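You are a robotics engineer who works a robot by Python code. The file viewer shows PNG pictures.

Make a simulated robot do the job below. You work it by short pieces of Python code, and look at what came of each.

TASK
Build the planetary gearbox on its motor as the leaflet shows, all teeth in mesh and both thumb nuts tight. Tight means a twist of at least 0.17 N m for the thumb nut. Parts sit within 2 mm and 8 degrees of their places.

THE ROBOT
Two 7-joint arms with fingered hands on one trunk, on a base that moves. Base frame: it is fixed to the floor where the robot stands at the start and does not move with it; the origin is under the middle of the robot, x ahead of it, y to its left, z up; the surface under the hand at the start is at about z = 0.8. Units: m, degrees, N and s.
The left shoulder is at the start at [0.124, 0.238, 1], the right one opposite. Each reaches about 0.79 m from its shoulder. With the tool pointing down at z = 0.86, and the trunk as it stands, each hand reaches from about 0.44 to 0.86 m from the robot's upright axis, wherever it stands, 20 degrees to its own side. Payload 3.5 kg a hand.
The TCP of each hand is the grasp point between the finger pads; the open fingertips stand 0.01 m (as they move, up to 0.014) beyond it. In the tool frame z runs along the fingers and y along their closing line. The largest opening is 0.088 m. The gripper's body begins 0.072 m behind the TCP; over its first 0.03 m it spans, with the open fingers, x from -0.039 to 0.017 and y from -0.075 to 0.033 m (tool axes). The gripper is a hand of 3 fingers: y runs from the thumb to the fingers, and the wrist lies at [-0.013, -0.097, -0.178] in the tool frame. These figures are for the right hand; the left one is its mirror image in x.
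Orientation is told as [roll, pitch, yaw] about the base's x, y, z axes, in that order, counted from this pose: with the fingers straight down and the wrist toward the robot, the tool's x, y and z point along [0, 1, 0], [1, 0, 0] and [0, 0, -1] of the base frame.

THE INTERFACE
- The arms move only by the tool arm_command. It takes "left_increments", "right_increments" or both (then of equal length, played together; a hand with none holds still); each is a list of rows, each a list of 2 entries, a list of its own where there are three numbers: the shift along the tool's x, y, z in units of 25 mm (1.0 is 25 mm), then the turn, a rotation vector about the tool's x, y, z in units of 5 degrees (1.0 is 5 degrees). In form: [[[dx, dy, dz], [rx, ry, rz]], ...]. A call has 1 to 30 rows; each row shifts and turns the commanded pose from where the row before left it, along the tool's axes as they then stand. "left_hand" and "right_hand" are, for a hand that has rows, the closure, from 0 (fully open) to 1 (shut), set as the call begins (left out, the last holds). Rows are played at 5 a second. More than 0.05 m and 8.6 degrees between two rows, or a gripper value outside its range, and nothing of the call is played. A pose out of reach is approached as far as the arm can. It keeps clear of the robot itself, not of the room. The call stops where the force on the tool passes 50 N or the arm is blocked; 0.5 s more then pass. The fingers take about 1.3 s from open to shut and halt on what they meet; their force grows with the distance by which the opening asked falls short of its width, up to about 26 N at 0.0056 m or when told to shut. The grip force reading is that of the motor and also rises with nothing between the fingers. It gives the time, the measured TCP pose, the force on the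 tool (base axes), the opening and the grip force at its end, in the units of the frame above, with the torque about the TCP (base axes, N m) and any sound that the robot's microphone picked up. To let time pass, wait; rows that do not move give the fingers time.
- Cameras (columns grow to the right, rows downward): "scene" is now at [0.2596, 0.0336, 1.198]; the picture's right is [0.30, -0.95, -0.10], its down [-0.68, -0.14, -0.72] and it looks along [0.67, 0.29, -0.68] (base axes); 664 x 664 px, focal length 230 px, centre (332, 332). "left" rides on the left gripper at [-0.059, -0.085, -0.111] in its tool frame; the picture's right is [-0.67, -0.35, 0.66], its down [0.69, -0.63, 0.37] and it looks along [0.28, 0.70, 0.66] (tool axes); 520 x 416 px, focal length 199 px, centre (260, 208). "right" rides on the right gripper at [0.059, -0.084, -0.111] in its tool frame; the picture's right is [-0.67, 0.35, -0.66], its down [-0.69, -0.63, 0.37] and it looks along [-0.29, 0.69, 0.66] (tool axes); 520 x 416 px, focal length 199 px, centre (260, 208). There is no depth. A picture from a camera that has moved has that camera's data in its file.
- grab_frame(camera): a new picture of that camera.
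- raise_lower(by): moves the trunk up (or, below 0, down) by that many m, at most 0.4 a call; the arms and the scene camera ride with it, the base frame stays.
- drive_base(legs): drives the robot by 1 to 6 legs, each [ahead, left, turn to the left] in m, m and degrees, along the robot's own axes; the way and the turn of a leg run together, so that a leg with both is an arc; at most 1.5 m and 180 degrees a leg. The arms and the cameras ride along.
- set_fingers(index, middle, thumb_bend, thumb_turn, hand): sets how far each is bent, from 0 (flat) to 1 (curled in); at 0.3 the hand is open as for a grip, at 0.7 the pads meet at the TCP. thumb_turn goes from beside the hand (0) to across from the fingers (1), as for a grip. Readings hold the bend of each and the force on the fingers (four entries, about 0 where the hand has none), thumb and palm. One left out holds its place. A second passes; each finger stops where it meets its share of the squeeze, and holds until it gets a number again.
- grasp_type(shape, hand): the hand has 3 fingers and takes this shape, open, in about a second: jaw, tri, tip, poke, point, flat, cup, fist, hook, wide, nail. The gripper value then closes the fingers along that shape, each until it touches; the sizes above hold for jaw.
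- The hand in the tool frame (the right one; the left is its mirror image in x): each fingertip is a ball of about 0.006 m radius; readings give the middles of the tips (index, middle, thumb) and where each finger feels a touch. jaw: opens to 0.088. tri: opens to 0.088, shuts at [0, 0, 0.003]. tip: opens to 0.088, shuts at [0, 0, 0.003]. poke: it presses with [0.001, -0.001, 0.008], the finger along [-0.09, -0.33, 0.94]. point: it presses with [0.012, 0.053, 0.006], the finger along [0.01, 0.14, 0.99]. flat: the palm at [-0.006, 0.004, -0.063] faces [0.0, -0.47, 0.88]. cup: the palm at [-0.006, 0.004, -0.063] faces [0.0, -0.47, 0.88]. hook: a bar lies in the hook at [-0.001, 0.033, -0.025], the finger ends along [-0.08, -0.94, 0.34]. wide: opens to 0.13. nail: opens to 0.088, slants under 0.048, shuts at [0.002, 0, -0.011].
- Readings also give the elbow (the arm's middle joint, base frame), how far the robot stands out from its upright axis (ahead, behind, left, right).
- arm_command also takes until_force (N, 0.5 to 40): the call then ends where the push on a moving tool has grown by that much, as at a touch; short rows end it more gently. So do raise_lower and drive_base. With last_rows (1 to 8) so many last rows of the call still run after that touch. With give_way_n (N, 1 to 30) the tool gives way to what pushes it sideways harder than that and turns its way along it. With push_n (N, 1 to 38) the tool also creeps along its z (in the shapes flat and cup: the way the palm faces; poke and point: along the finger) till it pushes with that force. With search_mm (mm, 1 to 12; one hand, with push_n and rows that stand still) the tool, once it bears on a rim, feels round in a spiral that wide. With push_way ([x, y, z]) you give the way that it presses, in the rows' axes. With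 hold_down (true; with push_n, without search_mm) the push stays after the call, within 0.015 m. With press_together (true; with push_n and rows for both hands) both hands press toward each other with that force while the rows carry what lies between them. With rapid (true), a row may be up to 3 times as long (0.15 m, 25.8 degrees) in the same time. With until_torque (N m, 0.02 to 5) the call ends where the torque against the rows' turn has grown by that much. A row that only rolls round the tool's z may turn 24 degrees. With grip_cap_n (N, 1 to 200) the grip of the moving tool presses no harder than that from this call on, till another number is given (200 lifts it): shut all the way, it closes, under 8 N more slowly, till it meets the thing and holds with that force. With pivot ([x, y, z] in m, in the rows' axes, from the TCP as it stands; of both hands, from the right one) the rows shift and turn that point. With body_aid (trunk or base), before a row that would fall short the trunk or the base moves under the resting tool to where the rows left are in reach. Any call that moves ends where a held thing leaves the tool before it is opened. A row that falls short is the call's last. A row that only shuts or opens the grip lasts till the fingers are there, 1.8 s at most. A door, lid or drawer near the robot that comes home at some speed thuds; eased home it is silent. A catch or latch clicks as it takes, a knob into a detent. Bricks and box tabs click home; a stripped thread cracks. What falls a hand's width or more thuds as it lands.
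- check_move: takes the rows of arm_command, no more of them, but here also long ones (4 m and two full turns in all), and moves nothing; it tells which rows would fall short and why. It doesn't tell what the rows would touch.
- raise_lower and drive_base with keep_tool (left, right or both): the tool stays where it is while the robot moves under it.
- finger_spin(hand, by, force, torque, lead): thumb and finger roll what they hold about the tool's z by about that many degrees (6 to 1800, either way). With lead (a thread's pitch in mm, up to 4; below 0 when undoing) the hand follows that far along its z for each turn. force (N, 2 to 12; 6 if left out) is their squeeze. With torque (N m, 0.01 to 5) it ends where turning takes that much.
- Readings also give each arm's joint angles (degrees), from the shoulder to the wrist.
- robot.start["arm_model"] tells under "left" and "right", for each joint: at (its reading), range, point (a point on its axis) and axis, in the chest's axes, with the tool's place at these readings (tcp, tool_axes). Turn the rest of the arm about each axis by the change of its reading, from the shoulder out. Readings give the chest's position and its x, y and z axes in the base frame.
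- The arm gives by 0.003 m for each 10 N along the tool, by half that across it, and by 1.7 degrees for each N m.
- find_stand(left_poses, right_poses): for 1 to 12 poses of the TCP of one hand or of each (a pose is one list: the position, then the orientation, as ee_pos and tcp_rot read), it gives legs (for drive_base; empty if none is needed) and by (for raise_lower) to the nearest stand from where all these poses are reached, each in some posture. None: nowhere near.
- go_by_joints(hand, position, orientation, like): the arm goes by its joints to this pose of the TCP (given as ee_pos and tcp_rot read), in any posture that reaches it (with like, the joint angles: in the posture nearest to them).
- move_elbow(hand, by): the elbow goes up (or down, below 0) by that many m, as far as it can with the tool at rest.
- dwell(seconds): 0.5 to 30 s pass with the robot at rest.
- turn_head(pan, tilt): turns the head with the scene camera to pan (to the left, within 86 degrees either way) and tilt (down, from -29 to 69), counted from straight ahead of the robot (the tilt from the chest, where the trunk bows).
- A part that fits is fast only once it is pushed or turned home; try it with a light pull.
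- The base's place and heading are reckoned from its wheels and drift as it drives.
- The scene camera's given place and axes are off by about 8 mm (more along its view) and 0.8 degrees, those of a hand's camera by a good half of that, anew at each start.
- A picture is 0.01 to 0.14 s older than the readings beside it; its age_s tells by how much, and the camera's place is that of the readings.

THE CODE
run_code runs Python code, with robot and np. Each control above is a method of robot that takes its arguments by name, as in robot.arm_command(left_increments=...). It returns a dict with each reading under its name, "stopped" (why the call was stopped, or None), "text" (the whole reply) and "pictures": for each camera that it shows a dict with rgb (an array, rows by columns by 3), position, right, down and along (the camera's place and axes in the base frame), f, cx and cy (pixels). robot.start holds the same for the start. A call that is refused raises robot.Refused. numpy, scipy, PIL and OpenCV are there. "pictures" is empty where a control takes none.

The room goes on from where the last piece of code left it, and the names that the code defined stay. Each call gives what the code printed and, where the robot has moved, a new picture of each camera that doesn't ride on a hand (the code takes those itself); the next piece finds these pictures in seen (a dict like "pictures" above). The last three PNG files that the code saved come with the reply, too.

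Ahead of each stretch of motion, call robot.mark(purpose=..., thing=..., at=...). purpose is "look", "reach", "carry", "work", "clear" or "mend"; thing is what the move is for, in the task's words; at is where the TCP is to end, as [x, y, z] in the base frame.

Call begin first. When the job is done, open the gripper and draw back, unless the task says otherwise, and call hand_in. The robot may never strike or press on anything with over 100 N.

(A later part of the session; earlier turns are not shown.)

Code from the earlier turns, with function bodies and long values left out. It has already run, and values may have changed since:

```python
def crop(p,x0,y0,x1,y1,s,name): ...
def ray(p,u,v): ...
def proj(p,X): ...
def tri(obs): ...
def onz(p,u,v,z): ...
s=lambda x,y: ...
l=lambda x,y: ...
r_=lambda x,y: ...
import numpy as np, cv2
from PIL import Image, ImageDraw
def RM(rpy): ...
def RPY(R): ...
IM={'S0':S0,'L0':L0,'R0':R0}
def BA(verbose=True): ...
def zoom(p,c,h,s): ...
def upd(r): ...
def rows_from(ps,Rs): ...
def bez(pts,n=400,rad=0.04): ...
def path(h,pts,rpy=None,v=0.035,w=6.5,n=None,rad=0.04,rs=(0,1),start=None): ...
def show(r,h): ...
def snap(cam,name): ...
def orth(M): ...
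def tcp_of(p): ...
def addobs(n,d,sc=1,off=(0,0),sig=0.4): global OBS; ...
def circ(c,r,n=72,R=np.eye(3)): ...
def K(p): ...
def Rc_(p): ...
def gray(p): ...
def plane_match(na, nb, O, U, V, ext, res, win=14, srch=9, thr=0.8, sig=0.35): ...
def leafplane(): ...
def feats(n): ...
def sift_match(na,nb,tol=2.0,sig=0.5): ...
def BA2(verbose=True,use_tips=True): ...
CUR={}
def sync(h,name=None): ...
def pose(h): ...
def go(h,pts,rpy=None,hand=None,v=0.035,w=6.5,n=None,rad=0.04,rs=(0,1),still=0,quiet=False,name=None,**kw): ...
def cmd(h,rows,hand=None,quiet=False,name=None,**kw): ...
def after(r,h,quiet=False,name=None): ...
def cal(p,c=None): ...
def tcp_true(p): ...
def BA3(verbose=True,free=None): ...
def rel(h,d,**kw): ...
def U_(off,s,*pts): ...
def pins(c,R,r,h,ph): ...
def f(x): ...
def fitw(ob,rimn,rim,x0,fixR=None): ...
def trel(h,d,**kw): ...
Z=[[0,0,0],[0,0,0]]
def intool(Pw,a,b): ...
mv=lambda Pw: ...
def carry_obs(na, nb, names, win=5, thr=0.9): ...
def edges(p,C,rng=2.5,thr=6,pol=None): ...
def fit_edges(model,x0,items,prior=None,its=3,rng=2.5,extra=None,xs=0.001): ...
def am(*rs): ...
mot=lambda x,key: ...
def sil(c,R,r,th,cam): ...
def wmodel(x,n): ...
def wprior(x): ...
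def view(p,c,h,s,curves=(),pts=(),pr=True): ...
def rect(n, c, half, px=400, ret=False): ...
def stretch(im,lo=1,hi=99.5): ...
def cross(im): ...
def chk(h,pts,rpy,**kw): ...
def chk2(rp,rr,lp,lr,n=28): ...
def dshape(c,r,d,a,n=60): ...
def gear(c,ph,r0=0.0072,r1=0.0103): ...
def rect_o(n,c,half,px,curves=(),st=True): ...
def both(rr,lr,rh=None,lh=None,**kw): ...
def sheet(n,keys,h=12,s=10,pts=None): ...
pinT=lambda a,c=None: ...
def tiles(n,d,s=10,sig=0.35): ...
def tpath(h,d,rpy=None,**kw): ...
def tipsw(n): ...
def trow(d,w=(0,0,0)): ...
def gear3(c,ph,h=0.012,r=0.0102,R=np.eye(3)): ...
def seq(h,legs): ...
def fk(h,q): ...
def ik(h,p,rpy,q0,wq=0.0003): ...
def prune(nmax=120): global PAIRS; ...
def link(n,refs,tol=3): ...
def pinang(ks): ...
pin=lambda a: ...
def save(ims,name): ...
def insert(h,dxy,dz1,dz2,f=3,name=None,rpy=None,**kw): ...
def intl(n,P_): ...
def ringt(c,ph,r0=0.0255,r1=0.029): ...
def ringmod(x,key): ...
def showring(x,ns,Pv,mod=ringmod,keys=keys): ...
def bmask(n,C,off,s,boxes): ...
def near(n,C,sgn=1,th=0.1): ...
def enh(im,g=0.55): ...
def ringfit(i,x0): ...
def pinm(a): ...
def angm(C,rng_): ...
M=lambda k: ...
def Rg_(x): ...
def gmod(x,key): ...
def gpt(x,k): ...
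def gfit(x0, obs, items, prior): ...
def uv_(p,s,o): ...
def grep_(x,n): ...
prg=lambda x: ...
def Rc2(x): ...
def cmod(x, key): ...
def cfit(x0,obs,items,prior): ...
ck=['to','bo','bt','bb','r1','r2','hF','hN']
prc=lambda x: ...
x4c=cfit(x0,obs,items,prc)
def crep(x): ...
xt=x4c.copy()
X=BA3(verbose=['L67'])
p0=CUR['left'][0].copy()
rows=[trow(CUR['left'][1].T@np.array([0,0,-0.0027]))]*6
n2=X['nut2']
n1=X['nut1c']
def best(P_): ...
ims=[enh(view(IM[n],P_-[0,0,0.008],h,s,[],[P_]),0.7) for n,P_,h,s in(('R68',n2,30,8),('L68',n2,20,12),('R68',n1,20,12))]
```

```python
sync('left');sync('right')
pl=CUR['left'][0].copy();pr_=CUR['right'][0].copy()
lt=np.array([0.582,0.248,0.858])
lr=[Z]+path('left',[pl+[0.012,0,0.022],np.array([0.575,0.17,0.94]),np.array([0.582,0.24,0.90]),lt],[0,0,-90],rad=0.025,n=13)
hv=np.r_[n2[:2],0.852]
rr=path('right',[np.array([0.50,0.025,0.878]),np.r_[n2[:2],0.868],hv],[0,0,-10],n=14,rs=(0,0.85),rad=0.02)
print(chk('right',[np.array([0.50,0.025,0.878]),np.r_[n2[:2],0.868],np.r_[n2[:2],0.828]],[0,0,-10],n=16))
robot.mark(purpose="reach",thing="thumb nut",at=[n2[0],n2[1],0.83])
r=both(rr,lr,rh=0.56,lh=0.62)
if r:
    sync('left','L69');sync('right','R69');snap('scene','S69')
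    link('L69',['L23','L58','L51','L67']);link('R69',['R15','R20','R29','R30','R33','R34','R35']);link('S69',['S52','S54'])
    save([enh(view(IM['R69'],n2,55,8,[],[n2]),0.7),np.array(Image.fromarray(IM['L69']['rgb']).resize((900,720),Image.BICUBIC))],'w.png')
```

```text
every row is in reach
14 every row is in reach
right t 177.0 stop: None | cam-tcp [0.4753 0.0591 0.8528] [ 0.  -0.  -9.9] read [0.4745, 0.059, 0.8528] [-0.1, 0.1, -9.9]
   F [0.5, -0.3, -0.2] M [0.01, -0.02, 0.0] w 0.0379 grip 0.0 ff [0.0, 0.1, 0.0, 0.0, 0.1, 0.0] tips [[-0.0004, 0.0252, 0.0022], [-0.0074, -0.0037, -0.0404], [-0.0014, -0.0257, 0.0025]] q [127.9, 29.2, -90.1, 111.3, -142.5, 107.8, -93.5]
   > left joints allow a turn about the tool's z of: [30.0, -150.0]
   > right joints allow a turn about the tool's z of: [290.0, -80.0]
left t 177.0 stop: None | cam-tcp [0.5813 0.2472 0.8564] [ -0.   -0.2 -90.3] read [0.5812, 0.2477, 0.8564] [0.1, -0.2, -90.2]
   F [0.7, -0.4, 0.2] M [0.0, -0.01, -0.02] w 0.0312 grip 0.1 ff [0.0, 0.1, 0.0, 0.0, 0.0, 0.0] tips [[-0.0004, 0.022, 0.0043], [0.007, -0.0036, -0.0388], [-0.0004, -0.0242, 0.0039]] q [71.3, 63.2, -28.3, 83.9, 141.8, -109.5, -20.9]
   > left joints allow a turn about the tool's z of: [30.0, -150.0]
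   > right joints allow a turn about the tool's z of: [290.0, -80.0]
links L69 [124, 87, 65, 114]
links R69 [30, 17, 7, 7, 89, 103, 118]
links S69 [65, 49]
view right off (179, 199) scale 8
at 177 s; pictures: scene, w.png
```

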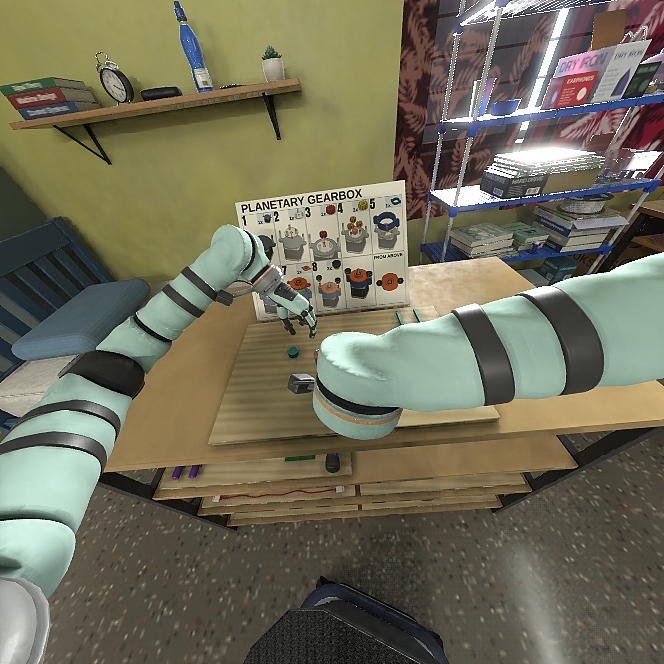

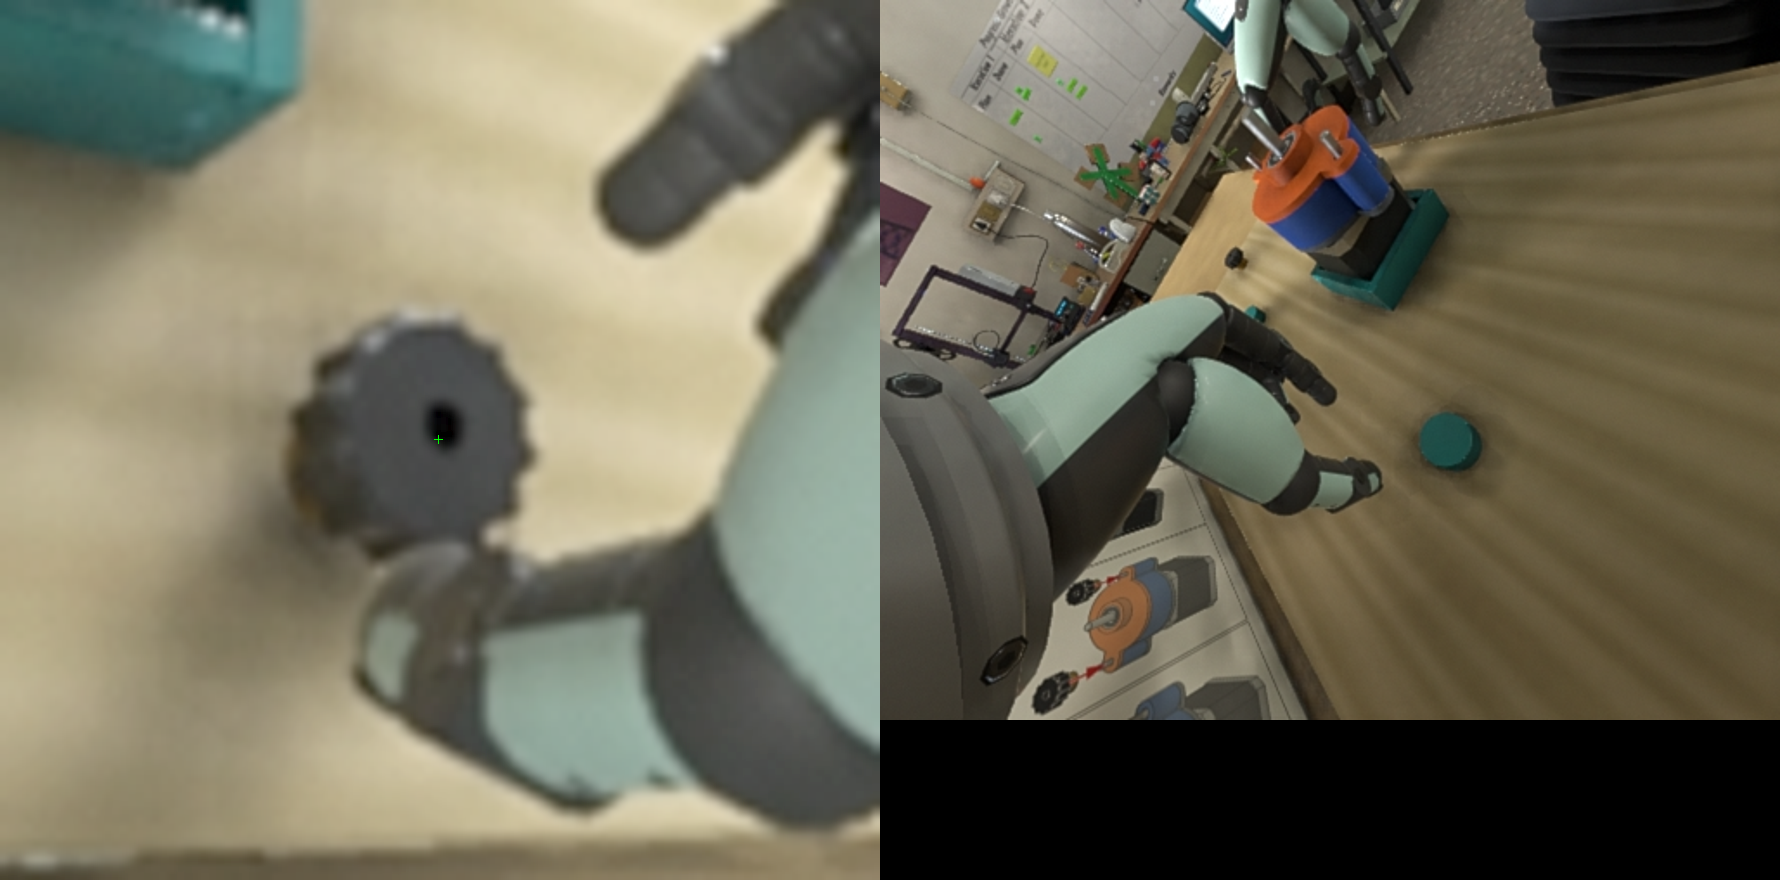

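```python
addobs('R69',{'nut2':(444,426)},8,(179,199),0.3)
addobs('R68',{'nut2':(261,203),'nut1c':((1267-960)*8/12+(255-80)*8,223*8/12+(285-159)*8)},8,(80,159),0.35)
addobs('L68',{'nut2':(681-480,215)},12,(293,182),0.35)
addobs('S68',{'nut2':(717-480,206)},16,(364,389),0.4)
X=BA3(verbose=['R69','L69'])
print(X['nut2'],X['nut1c'],np.round(intl('R69',X['nut2'])*1000,1))
ND=dict(r=0.0125,t=0.010,rh=0.007,H=0.0196)
def nutm(c,R=np.eye(3)):
    z=R[:,2];return [circ(c,0.002,12,R),circ(c,ND['r'],36,R),circ(c-z*ND['t'],ND['r'],36,R),circ(c-z*ND['H'],ND['rh'],24,R)]
save([enh(view(IM[n],X[k]-[0,0,0.008],h,s,nutm(X[k])),0.7) for n,k,h,s in(('R69','nut2',25,12),('L43','nut1c',15,20),('R32','nut1c',25,12))],'a.png')
save(sheet('L69',['sL','sR','oT'],h=15,s=16),'b.png')
```

```text
scene [ 2.7 -2.3  4. ] [ 0.18 -0.79 -0.41] sd [0.6 0.8 0.7] [0.07 0.07 0.06]
left [-1.5 -0.6 -1. ] [ 0.51  0.41 -0.26] sd [0.6 0.4 0.6] [0.05 0.04 0.05]
right [4.1 0.5 4.3] [ 0.15 -0.27  0.41] sd [0.6 0.3 0.6] [0.05 0.05 0.05]
dz 0.0 named rms 0.3532933707011033 pairs 20667 0.211813683229406 tips [-0.2 -0.5  0.3 -0.  -0.1 -0.2  0.2  0.8  0.2  0.2 -0.6 -0.8 -0.5  0.8  0.4 -0.  -1.  -0.5 -0.4 -1.8]
  L69 [0.3 0.4 0. ] [0.02 0.04 0.2 ] [0.5817 0.2479 0.8563]
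  R69 [-0.6 -0.3 -0.8] [-0.02  0.14  0.07] [0.4745 0.0588 0.8518]
[0.4748 0.059  0.8316] [ 0.6229 -0.0471  0.8312] [ 0.2  0.3 20.2]
view right off (204, 230) scale 12
view left off (243, 74) scale 20
view right off (327, 323) scale 12
sL (242, 63); sR (198, 75); oT (198, 50);
at 177 s; pictures: a.png, b.png
```

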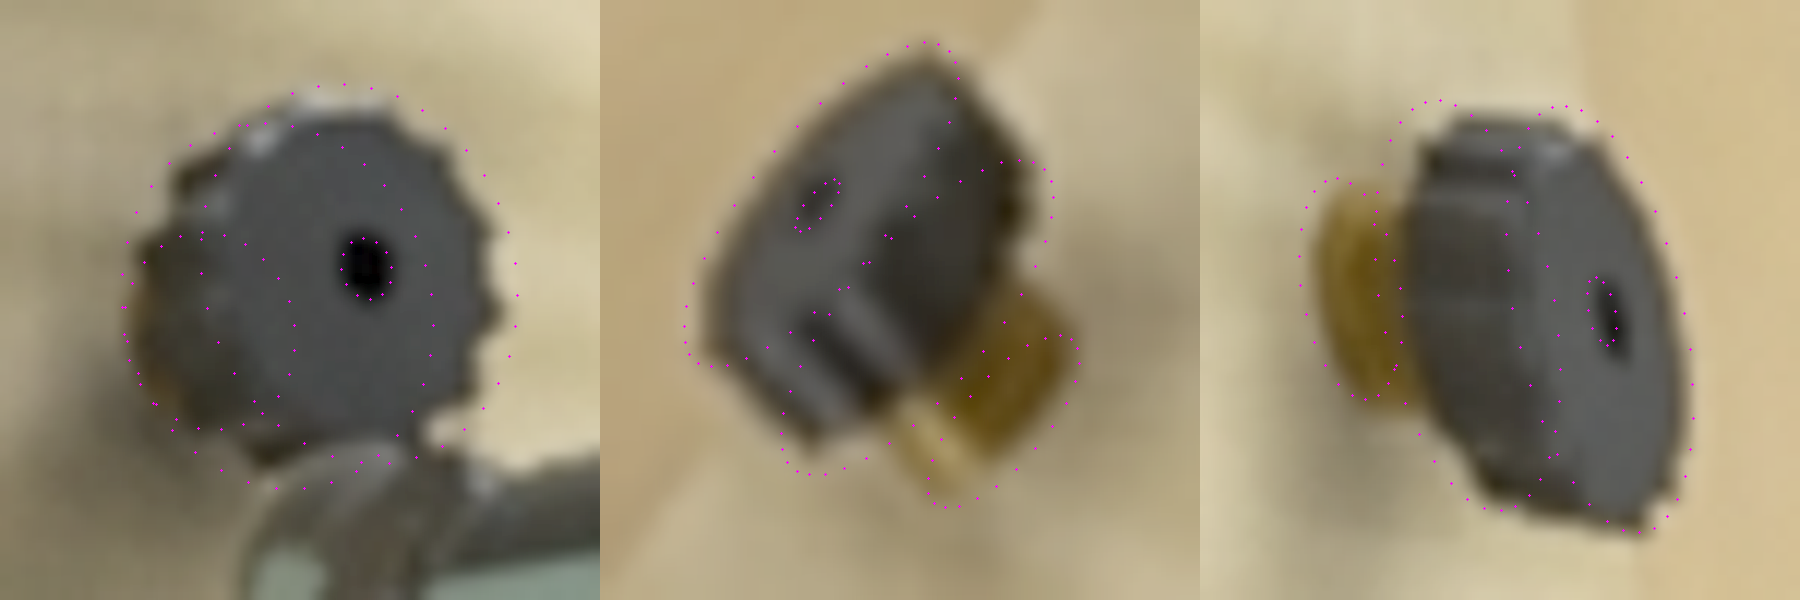

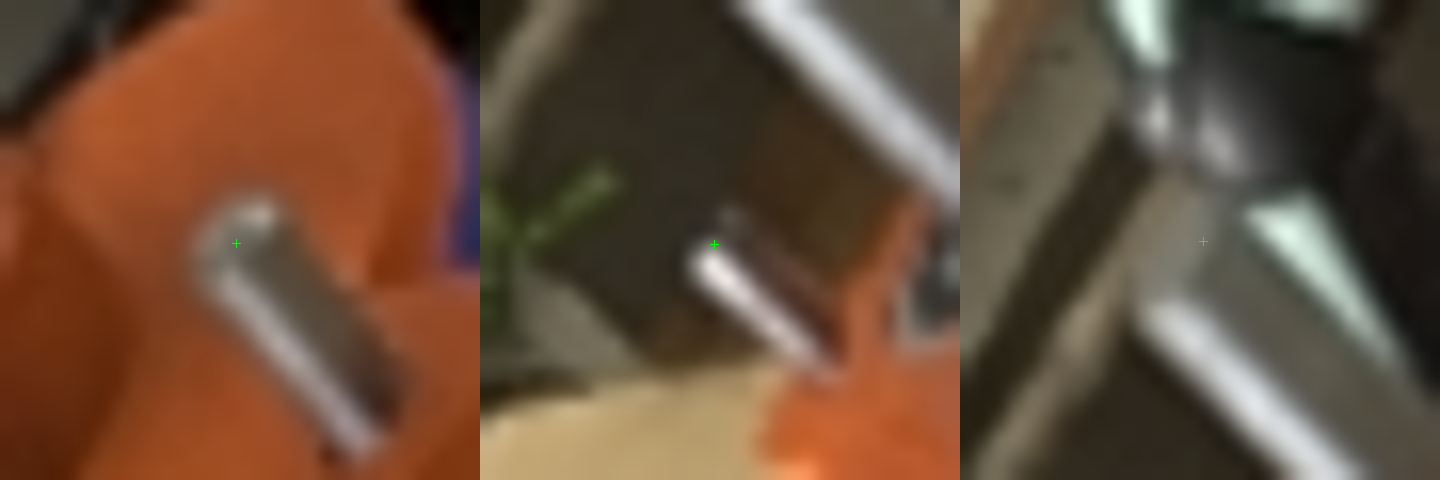

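```python
ND.update(r=0.0114,t=0.009,rh=0.0065,H=0.019)
addobs('L69',{'sL':((232/16+242),(232/16+63)),'sR':((708-480)/16+198,236/16+75),'oT':((1180-960)/16+198,235/16+50)},1,(0,0),0.45)
r=trel('right',[0.0005,0.0004,0.0222],n=5,name='R70')
link('R70',['R69','R34','R35'])
save([enh(view(IM['R70'],X['nut2'],45,10,nutm(X['nut2']),tipsw('R70')),0.7)],'w.png')
```

```text
right t 178.4 stop: None | cam-tcp [0.4754 0.0597 0.8293] [-0.   0.1 -9.9] read [0.4746, 0.0584, 0.8297] [-0.1, 0.1, -9.9]
   F [-0.3, -1.1, 0.0] M [-0.06, -0.02, 0.01] w 0.0379 grip 0.0 ff [0.1, 0.1, 0.0, 0.0, 0.1, 0.0] tips [[-0.0004, 0.0252, 0.0022], [-0.0074, -0.0037, -0.0404], [-0.0014, -0.0257, 0.0025]] q [124.7, 27.8, -90.8, 111.1, -146.1, 108.2, -92.5]
   > right joints allow a turn about the tool's z of: [290.0, -80.0]
links R70 [454, 90, 112]
view right off (208, 202) scale 10
at 178 s; pictures: scene, w.png
```

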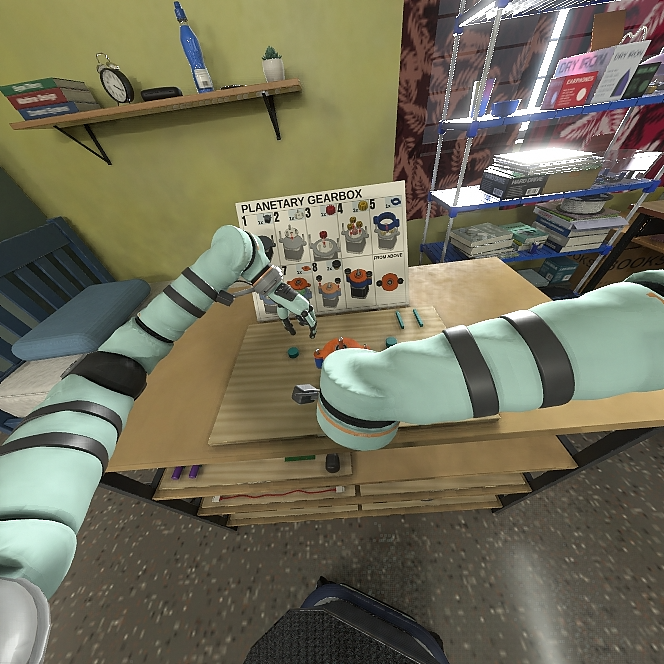

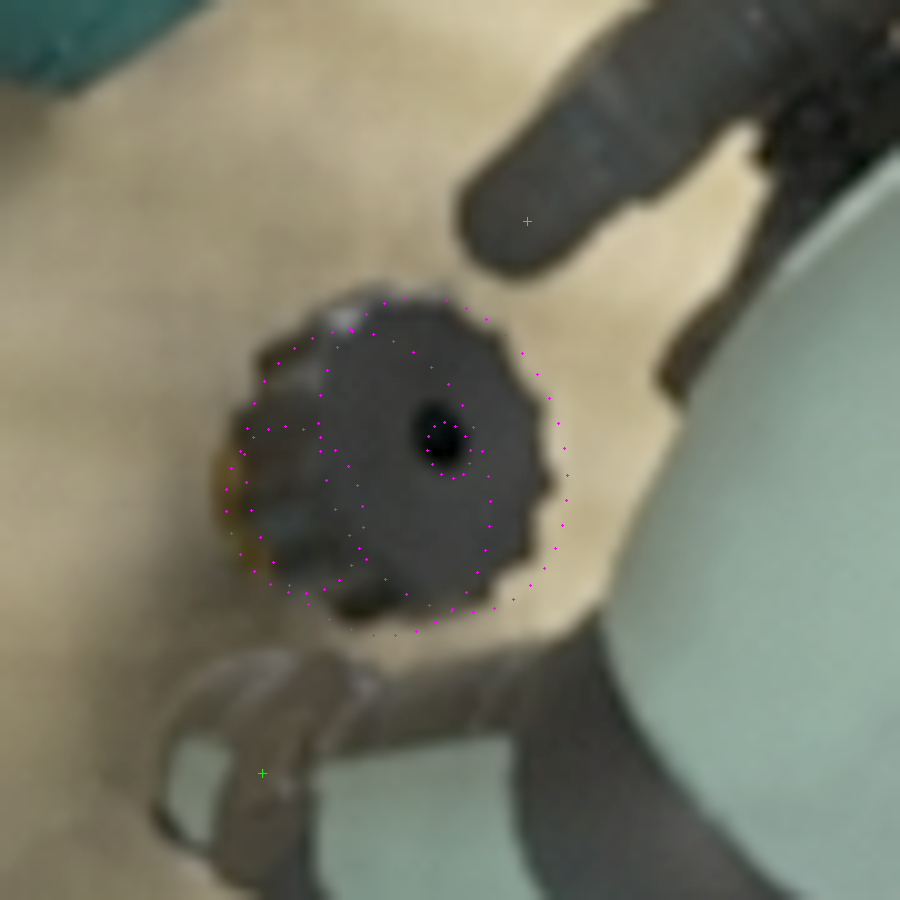

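```python
addobs('R70',{'nut2':(439,436)},10,(208,202),0.3)
X=BA3(verbose=['R70'])
e=intl('R70',X['nut2']);print(np.round(e*1000,1))
d=np.array([e[0]+0.0004,e[1]+0.0003,0])
if np.linalg.norm(d)<0.0025 and -0.0045<e[2]<0:
    rows=([trow(d/2)]*2 if np.linalg.norm(d)>0.0009 else [Z]*2)+[Z]*6
    r=cmd('right',rows,hand=1.0,grip_cap_n=6,name='R71')
    save([enh(view(IM['R71'],X['nut2'],45,10,nutm(X['nut2']),tipsw('R71')),0.7)],'w.png')
```

```text
scene [ 2.7 -2.3  4. ] [ 0.18 -0.79 -0.4 ] sd [0.6 0.8 0.7] [0.07 0.07 0.06]
left [-1.5 -0.6 -0.9] [ 0.51  0.41 -0.26] sd [0.6 0.4 0.6] [0.05 0.04 0.05]
right [4.1 0.5 4.3] [ 0.15 -0.27  0.41] sd [0.6 0.3 0.6] [0.05 0.05 0.05]
dz -0.0 named rms 0.35299938689018273 pairs 20989 0.21283671594756368 tips [-0.2 -0.5  0.3 -0.1 -0.1 -0.2  0.2  0.8  0.2  0.2 -0.6 -0.9 -0.6  0.7  0.4 -0.1 -1.  -0.5 -0.4 -1.8]
  R70 [-0.8 -0.6  0.4] [-0.04  0.04  0.06] [0.4746 0.0591 0.8297]
[ 0.   0.2 -1.9]
right t 180.9 stop: None | cam-tcp [0.4751 0.0596 0.8295] [ 0.   0.1 -9.9] read [0.4743, 0.0582, 0.8299] [-0.1, 0.1, -9.9]
   F [-0.6, -0.1, 0.4] M [-0.03, 0.01, -0.02] w 0.0194 grip 6.0 ff [5.8, 0.0, 0.0, 0.0, 5.8, 0.0] tips [[-0.0002, 0.015, 0.0042], [-0.0064, -0.0018, -0.0497], [0.0006, -0.0176, 0.0016]] q [124.7, 27.8, -90.9, 111.1, -146.1, 108.2, -92.5]
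   > left_mean force: [0.02, -0.12, 0.07]
   > right_mean force: [0.03, 0.0, 0.22]
   > right_touch: [[-0.0003, 0.0117, 0.0042], -, [-0.0002, -0.0131, 0.0023]]
   > right joints allow a turn about the tool's z of: [290.0, -80.0]
view right off (208, 201) scale 10
at 181 s; pictures: scene, w.png
```

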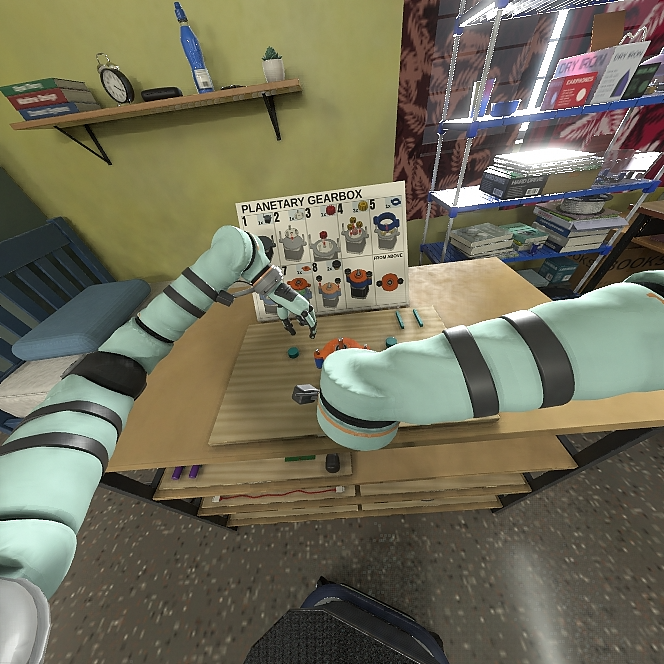

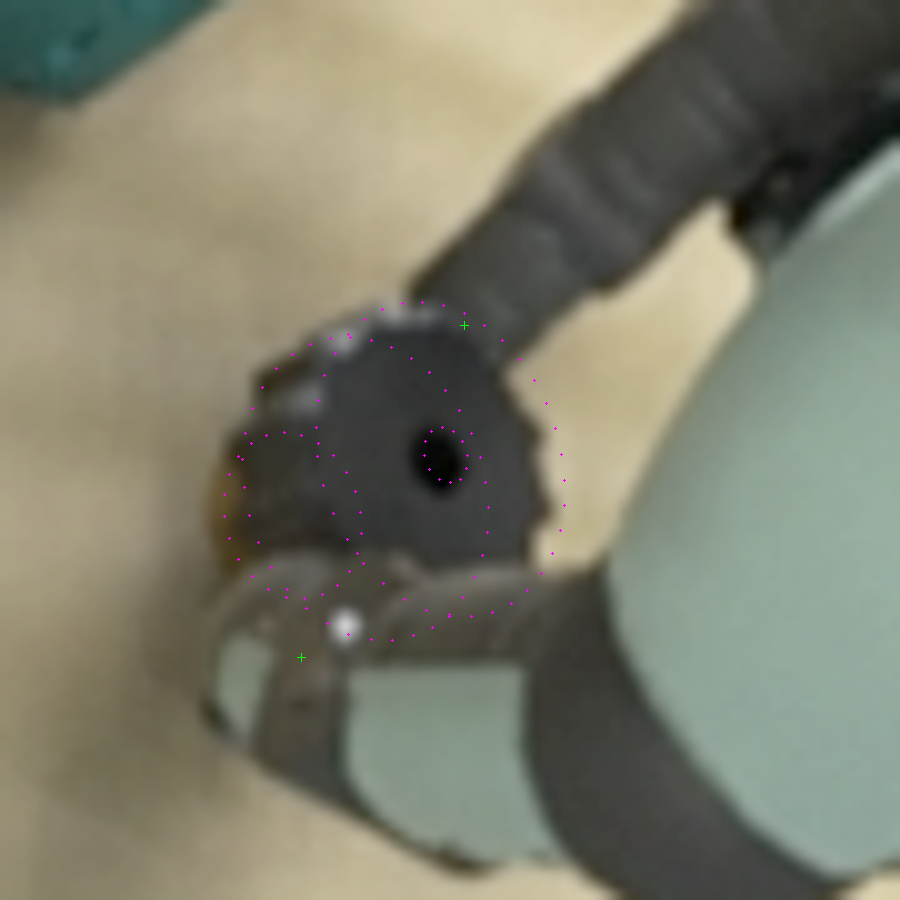

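```python
p0=CUR['right'][0].copy();Rw=RM([0,0,21])
tgt=np.r_[(X['sR']-Rw@np.array([0,-0.001,0]))[:2],0.933]
pts=[p0+[0.002,0,0.105],np.r_[tgt[:2]+[-0.006,-0.004],0.945],tgt]
c=chk('right',pts+[tgt-[0,0,0.018]],[0,0,21],rs=(0.3,0.85),rad=0.025);print(c)
if c.startswith('every'):
    robot.mark(purpose="carry",thing="thumb nut",at=tgt.tolist())
    r=go('right',pts,[0,0,21],rs=(0.3,0.95),rad=0.025,v=0.025,name='R72')
    sync('left','L72');snap('scene','S72')
    link('L72',['L23','L58','L69']);link('R72',['R15','R20','R29','R33','R34','R35','R69']);link('S72',['S52','S54'])
    Pv=X['sR']+[0,0,0.01]
    save([enh(view(IM['R72'],Pv,50,9),0.7),enh(view(IM['L72'],Pv,35,12),0.6)],'a.png');save([enh(view(IM['S72'],Pv,30,16),0.7)],'b.png')
```

```text
every row is in reach
right t 184.1 stop: None | cam-tcp [0.5286 0.0951 0.9331] [-0.1  0.2 20.7] read [0.5286, 0.0934, 0.9346] [-0.1, 0.2, 20.7]
   F [0.3, 0.9, 0.4] M [0.01, -0.03, -0.03] w 0.0195 grip 6.5 ff [5.7, 0.0, 0.0, 0.0, 5.7, 0.0] tips [[-0.0002, 0.0158, 0.0039], [-0.0064, -0.0018, -0.0497], [0.0006, -0.0176, 0.0016]] q [127.7, 35.3, -80.1, 99.5, -131.4, 89.1, -129.7]
   > right_touch: [[-0.0007, 0.0119, 0.0049], -, [0.0003, -0.0127, 0.0017]]
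   > right joints allow a turn about the tool's z of: [70.0, -40.0]
links L72 [128, 87, 0]
links R72 [463, 327, 42, 148, 129, 109, 20]
links S72 [6, 6]
view right off (191, 201) scale 9
view left off (169, 49) scale 12
view scene off (335, 309) scale 16
at 184 s; pictures: scene, a.png, b.png
```

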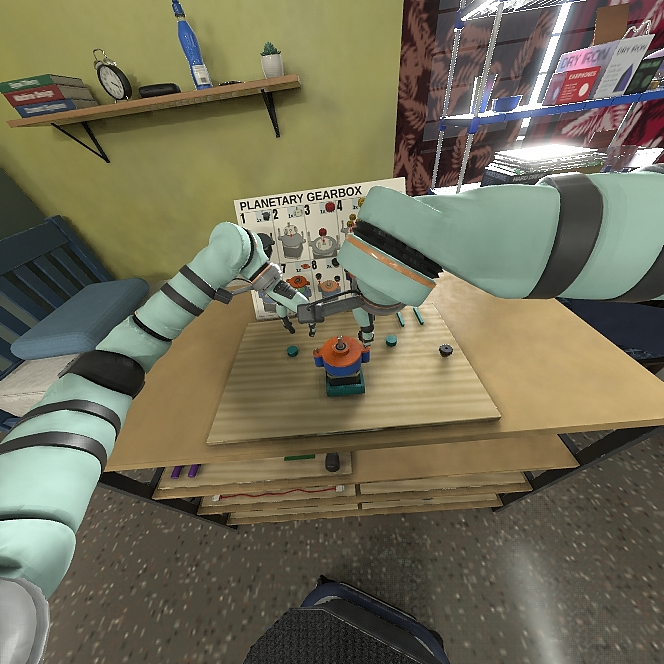

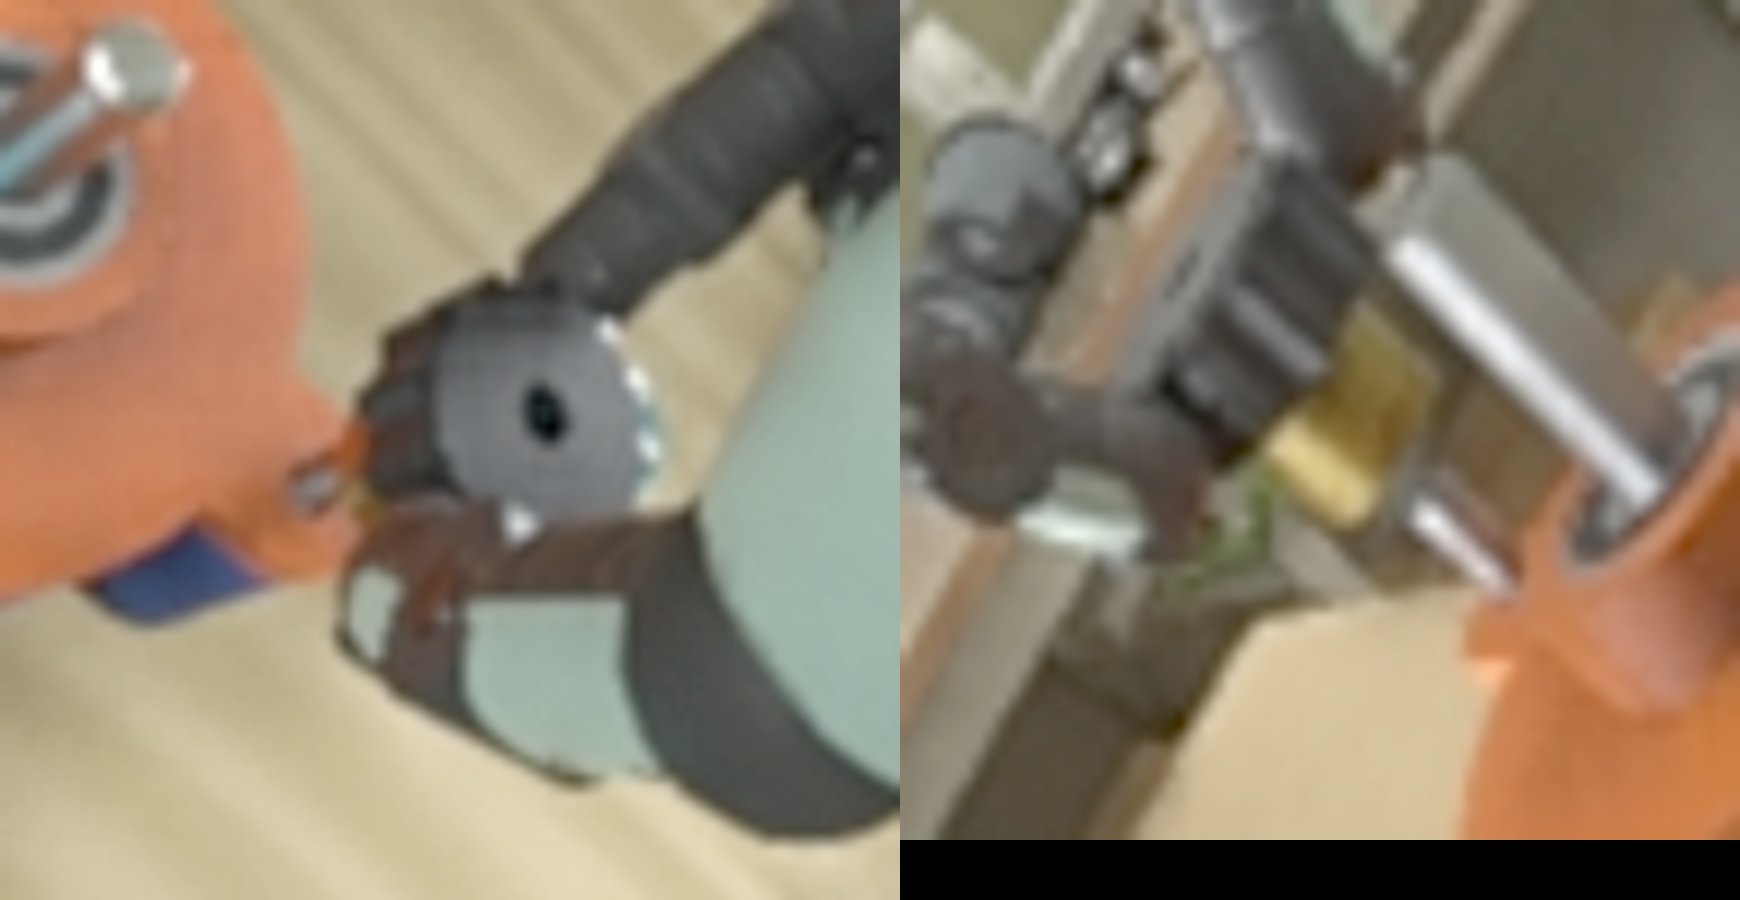

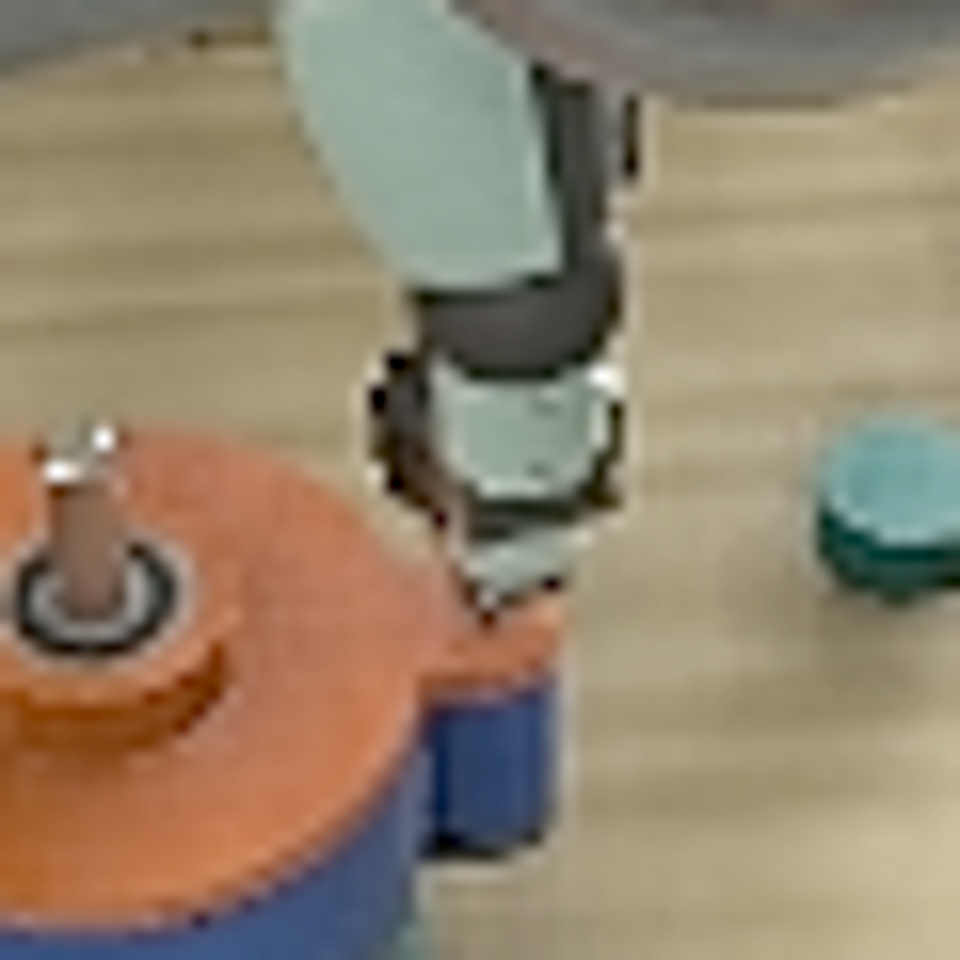

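```python
oR,oL=(191,201),(169,49)
addobs('R72',{'oT':(133,66),'nA':(546,413)},9,oR,0.35)
addobs('L72',{'sR':(1427-900,494),'oT':(1412-900,190),'nA':(1192-900,268)},12,oL,0.4)
X=BA3(verbose=['R72','L72'])
print(X['nA'],np.round((X['nA']-X['sR'])*1000,1),np.round(intl('R72',X['nA'])*1000,1))
stud=lambda k:[circ(X[k],0.002,12),circ(X[k]-[0,0,0.0104],0.002,12)]
save([enh(view(IM[n],X['sR']+[0,0,0.012],h,s,nutm(X['nA'])+stud('sR'),tipsw('R72')),0.6) for n,h,s in(('R72',36,12),('L72',24,18))],'w.png')
```

```text
scene [ 2.7 -2.4  4. ] [ 0.18 -0.79 -0.39] sd [0.6 0.8 0.7] [0.07 0.07 0.06]
left [-1.6 -0.6 -1. ] [ 0.51  0.41 -0.25] sd [0.6 0.4 0.6] [0.05 0.04 0.05]
right [4.1 0.6 4.3] [ 0.17 -0.28  0.43] sd [0.6 0.3 0.6] [0.05 0.05 0.05]
dz -0.0 named rms 0.3527909709009381 pairs 21859 0.21337327509474197 tips [-0.2 -0.5  0.3 -0.1 -0.1 -0.2  0.2  0.8  0.2  0.2 -0.6 -0.9 -0.6  0.7  0.4 -0.1 -1.  -0.6 -0.3 -1.9]
  L72 [ 0.4  0.1 -0.3] [ 0.02 -0.07  0.13] [0.582  0.247  0.8562]
  R72 [-0.1 -1.1  0.2] [-0.03  0.1  -0.07] [0.5283 0.0938 0.9331]
[0.5287 0.0931 0.9337] [-0.2 -1.5 23.1] [-0.8  0.1 -0.5]
view right off (206, 213) scale 12
view left off (179, 57) scale 18
at 184 s; pictures: w.png
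```

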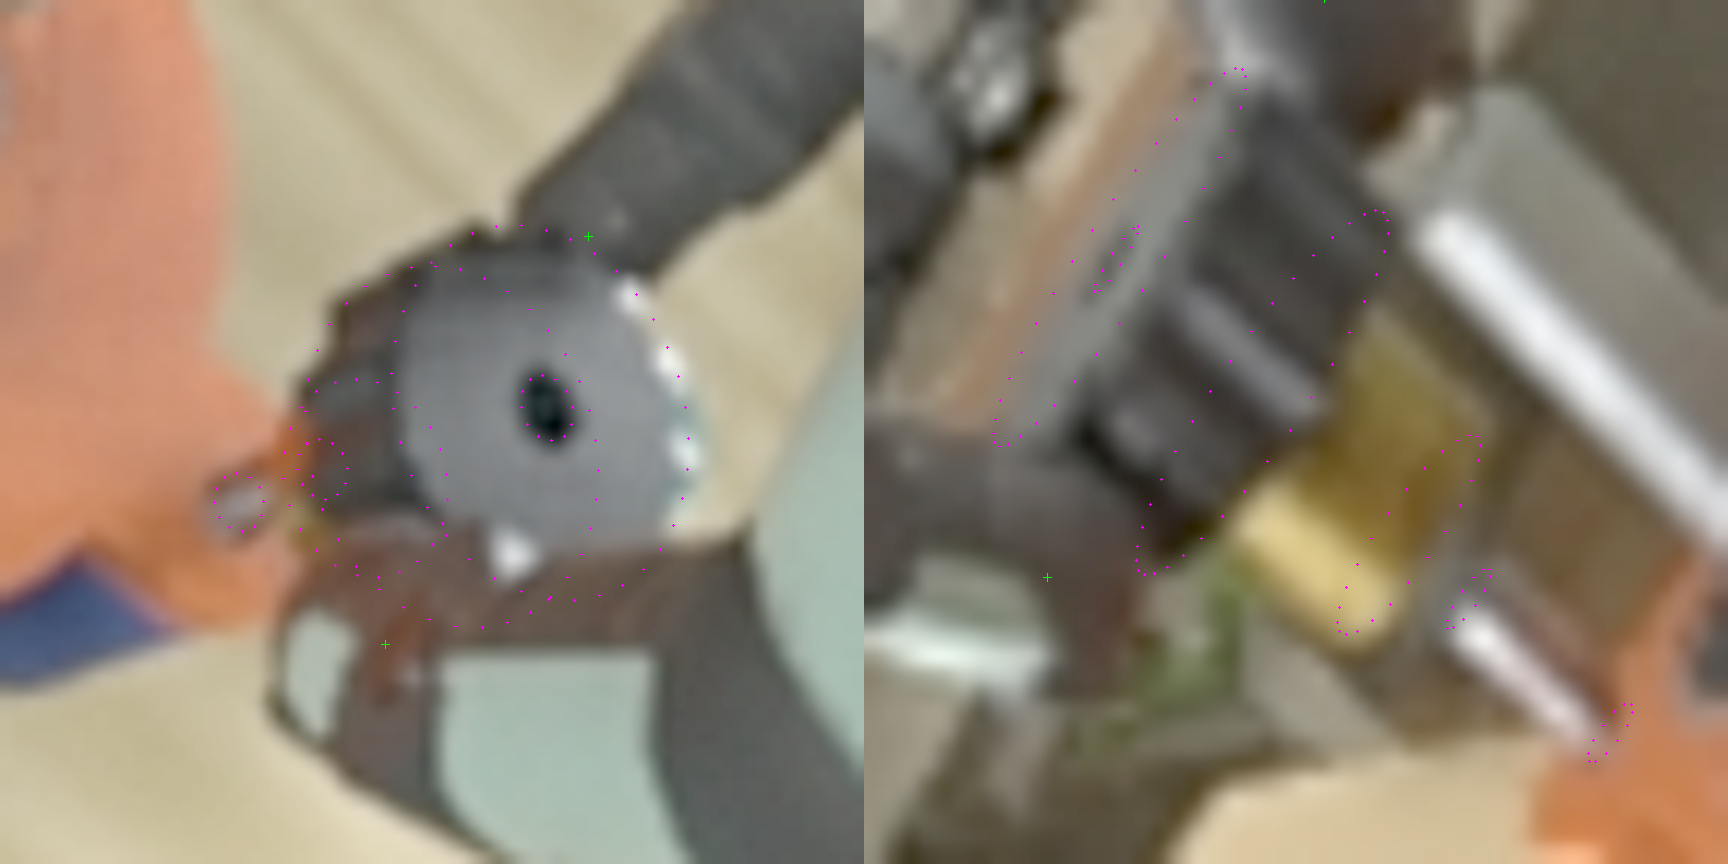

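```python
ND.update(rh=0.007,H=0.0192)
p0=CUR['right'][0].copy()
r=insert('right',(0.0002,0.0014),0.002,0.007,f=2,name='R73');print(CUR['right'][0]-p0)
sync('left','L73')
link('L73',['L23','L58']);link('R73',['R15','R20','R72'])
Pv=X['sR']+[0,0,0.01]
save([enh(view(IM[n],Pv,h,s,stud('sR')),0.6) for n,h,s in(('R73',36,12),('L73',24,18))],'w.png')
```

```text
right t 185.5 stop: None | cam-tcp [0.5277 0.0957 0.9239] [-0.1  0.3 20.6] read [0.528, 0.0948, 0.9246] [-0.1, 0.2, 20.7]
   F [1.0, 0.4, 0.2] M [-0.04, 0.0, 0.02] w 0.0195 grip 5.7 ff [5.8, 0.1, 0.1, 0.0, 5.8, 0.0] tips [[-0.0002, 0.0158, 0.0039], [-0.0064, -0.0018, -0.0497], [0.002, -0.0179, 0.0019]] q [127.1, 34.7, -80.7, 99.7, -132.2, 88.6, -128.8]
   > right_touch: [[0.0001, 0.0118, 0.0045], -, [0.0022, -0.013, 0.0026]]
   > right joints allow a turn about the tool's z of: [70.0, -40.0]
[-0.001   0.0007 -0.0092]
links L73 [121, 86]
links R73 [485, 337, 675]
view right off (213, 212) scale 12
view left off (180, 60) scale 18
at 186 s; pictures: scene, w.png
```

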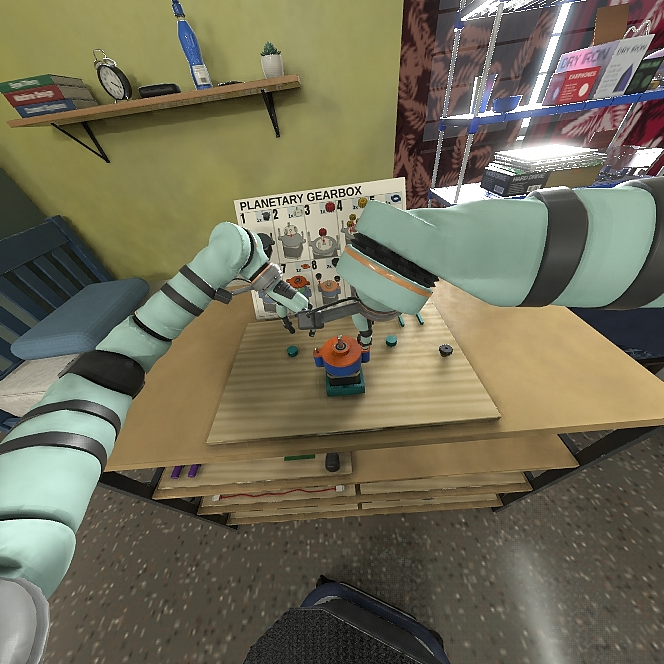

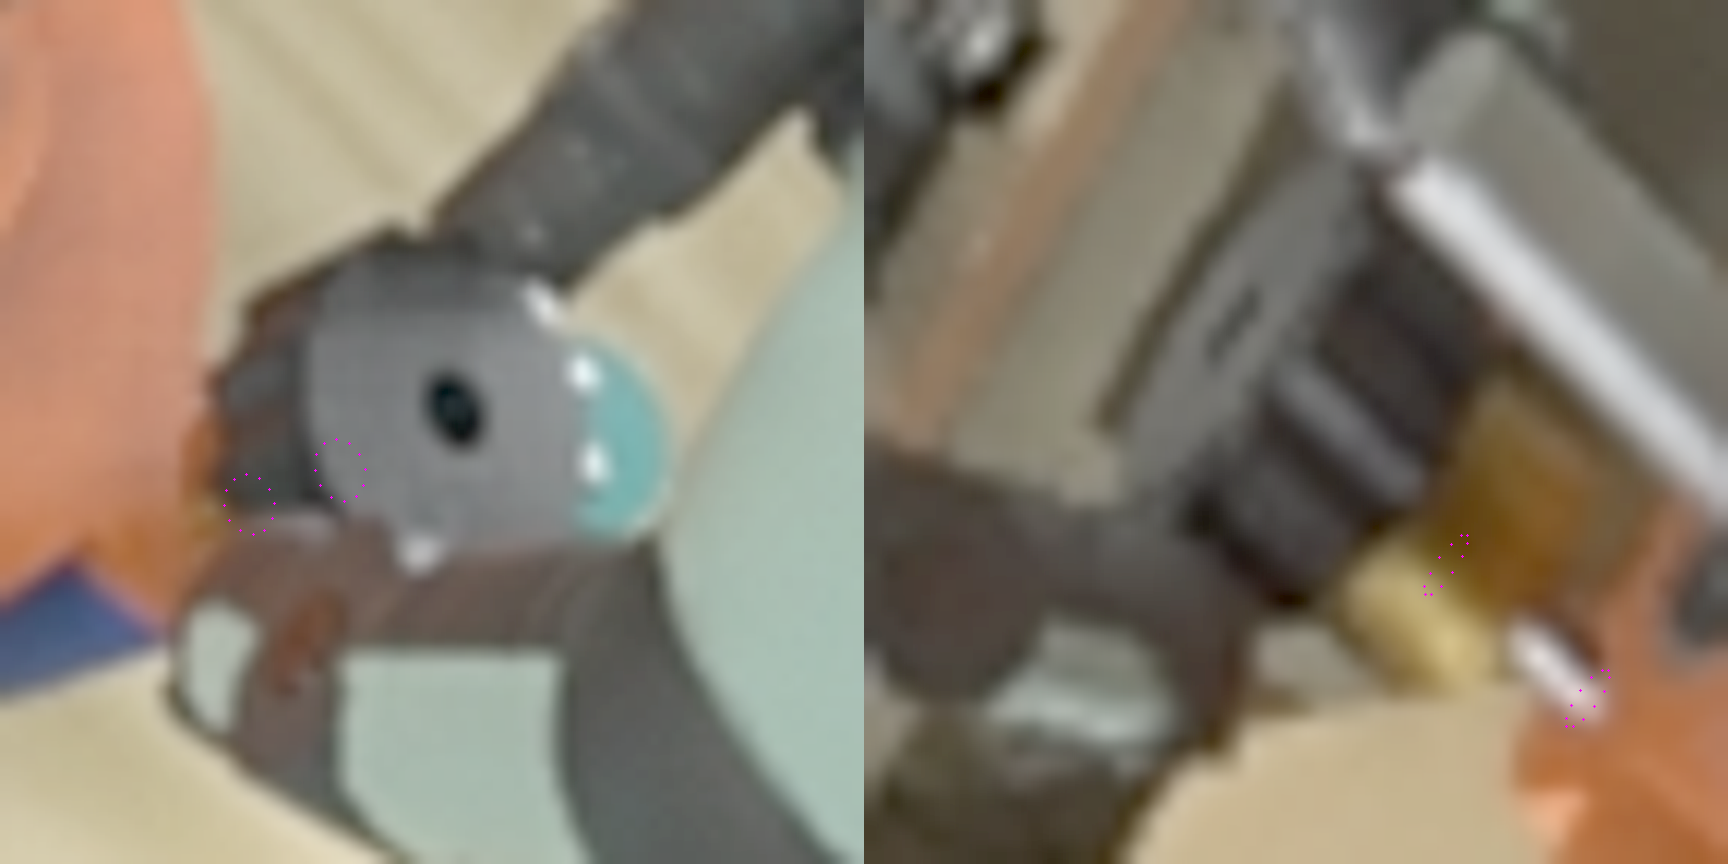

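```python
addobs('R73',{'nB':(455,408)},12,(213,212),0.3);addobs('L73',{'nB':(1232-864,322)},18,(180,60),0.4)
X=BA3(verbose=['R73','L73']);print(X['nB'],np.round((X['nB']-X['sR'])*1000,1))
p0=CUR['right'][0].copy()
r=cmd('right',[trow([0,0,0.0012])]*5,until_force=2,name='R74');print(CUR['right'][0]-p0)
sync('left','L74')
link('L74',['L23','L58']);link('R74',['R15','R20','R72'])
save([enh(view(IM[n],Pv,h,s,stud('sR')),0.6) for n,h,s in(('R74',36,12),('L74',24,18))],'w.png')
```

```text
scene [ 2.7 -2.4  4. ] [ 0.18 -0.79 -0.39] sd [0.6 0.8 0.7] [0.07 0.07 0.06]
left [-1.6 -0.6 -1. ] [ 0.5   0.41 -0.25] sd [0.6 0.4 0.6] [0.05 0.04 0.05]
right [4.1 0.6 4.3] [ 0.17 -0.28  0.42] sd [0.6 0.3 0.6] [0.05 0.05 0.05]
dz -0.0 named rms 0.3520428940228482 pairs 22425 0.21348952998674545 tips [-0.2 -0.5  0.3 -0.1 -0.1 -0.2  0.2  0.8  0.2  0.2 -0.6 -0.9 -0.6  0.7  0.4 -0.1 -1.  -0.6 -0.4 -1.9]
  L73 [ 0.  -0.  -0.1] [ 0.02 -0.11  0.12] [0.5817 0.2468 0.8565]
  R73 [ 0.4 -0.3  0.8] [-0.02 -0.06 -0.05] [0.5281 0.0953 0.9248]
[0.5278 0.0956 0.9261] [-1.1  1.  15.5]
right t 187.8 stop: stopped in row 5 (right hand): the force on the tool changed by as much as was asked; the commanded pose now lies on the row's line, as far along as the tool got | cam-tcp [0.5285 0.097  0.9212] [-0.1  0.1 20.5] read [0.5288, 0.0959, 0.9209] [-0.1, 0.1, 20.7]
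   F [-0.9, -1.0, 0.7] M [0.04, 0.01, -0.03] w 0.0195 grip 5.8 ff [5.3, 0.0, 0.0, 0.0, 6.3, 0.0] tips [[0.0002, 0.0148, 0.0041], [-0.0064, -0.0018, -0.0497], [-0.0006, -0.0185, 0.0024]] q [126.7, 34.5, -80.9, 99.6, -132.6, 88.3, -128.4]
   > right_touch: [[0.0001, 0.0116, 0.0039], -, [-0.0002, -0.0128, 0.0022]]
   > right joints allow a turn about the tool's z of: [70.0, -40.0]
   > stopped in row 5 (right hand): the force on the tool changed by as much as was asked; the commanded pose now lies on the row's line, as far along as the tool got
[ 0.0009  0.0012 -0.0027]
links L74 [126, 79]
links R74 [472, 325, 689]
view right off (216, 213) scale 12
view left off (179, 60) scale 18
at 188 s; pictures: scene, w.png
```

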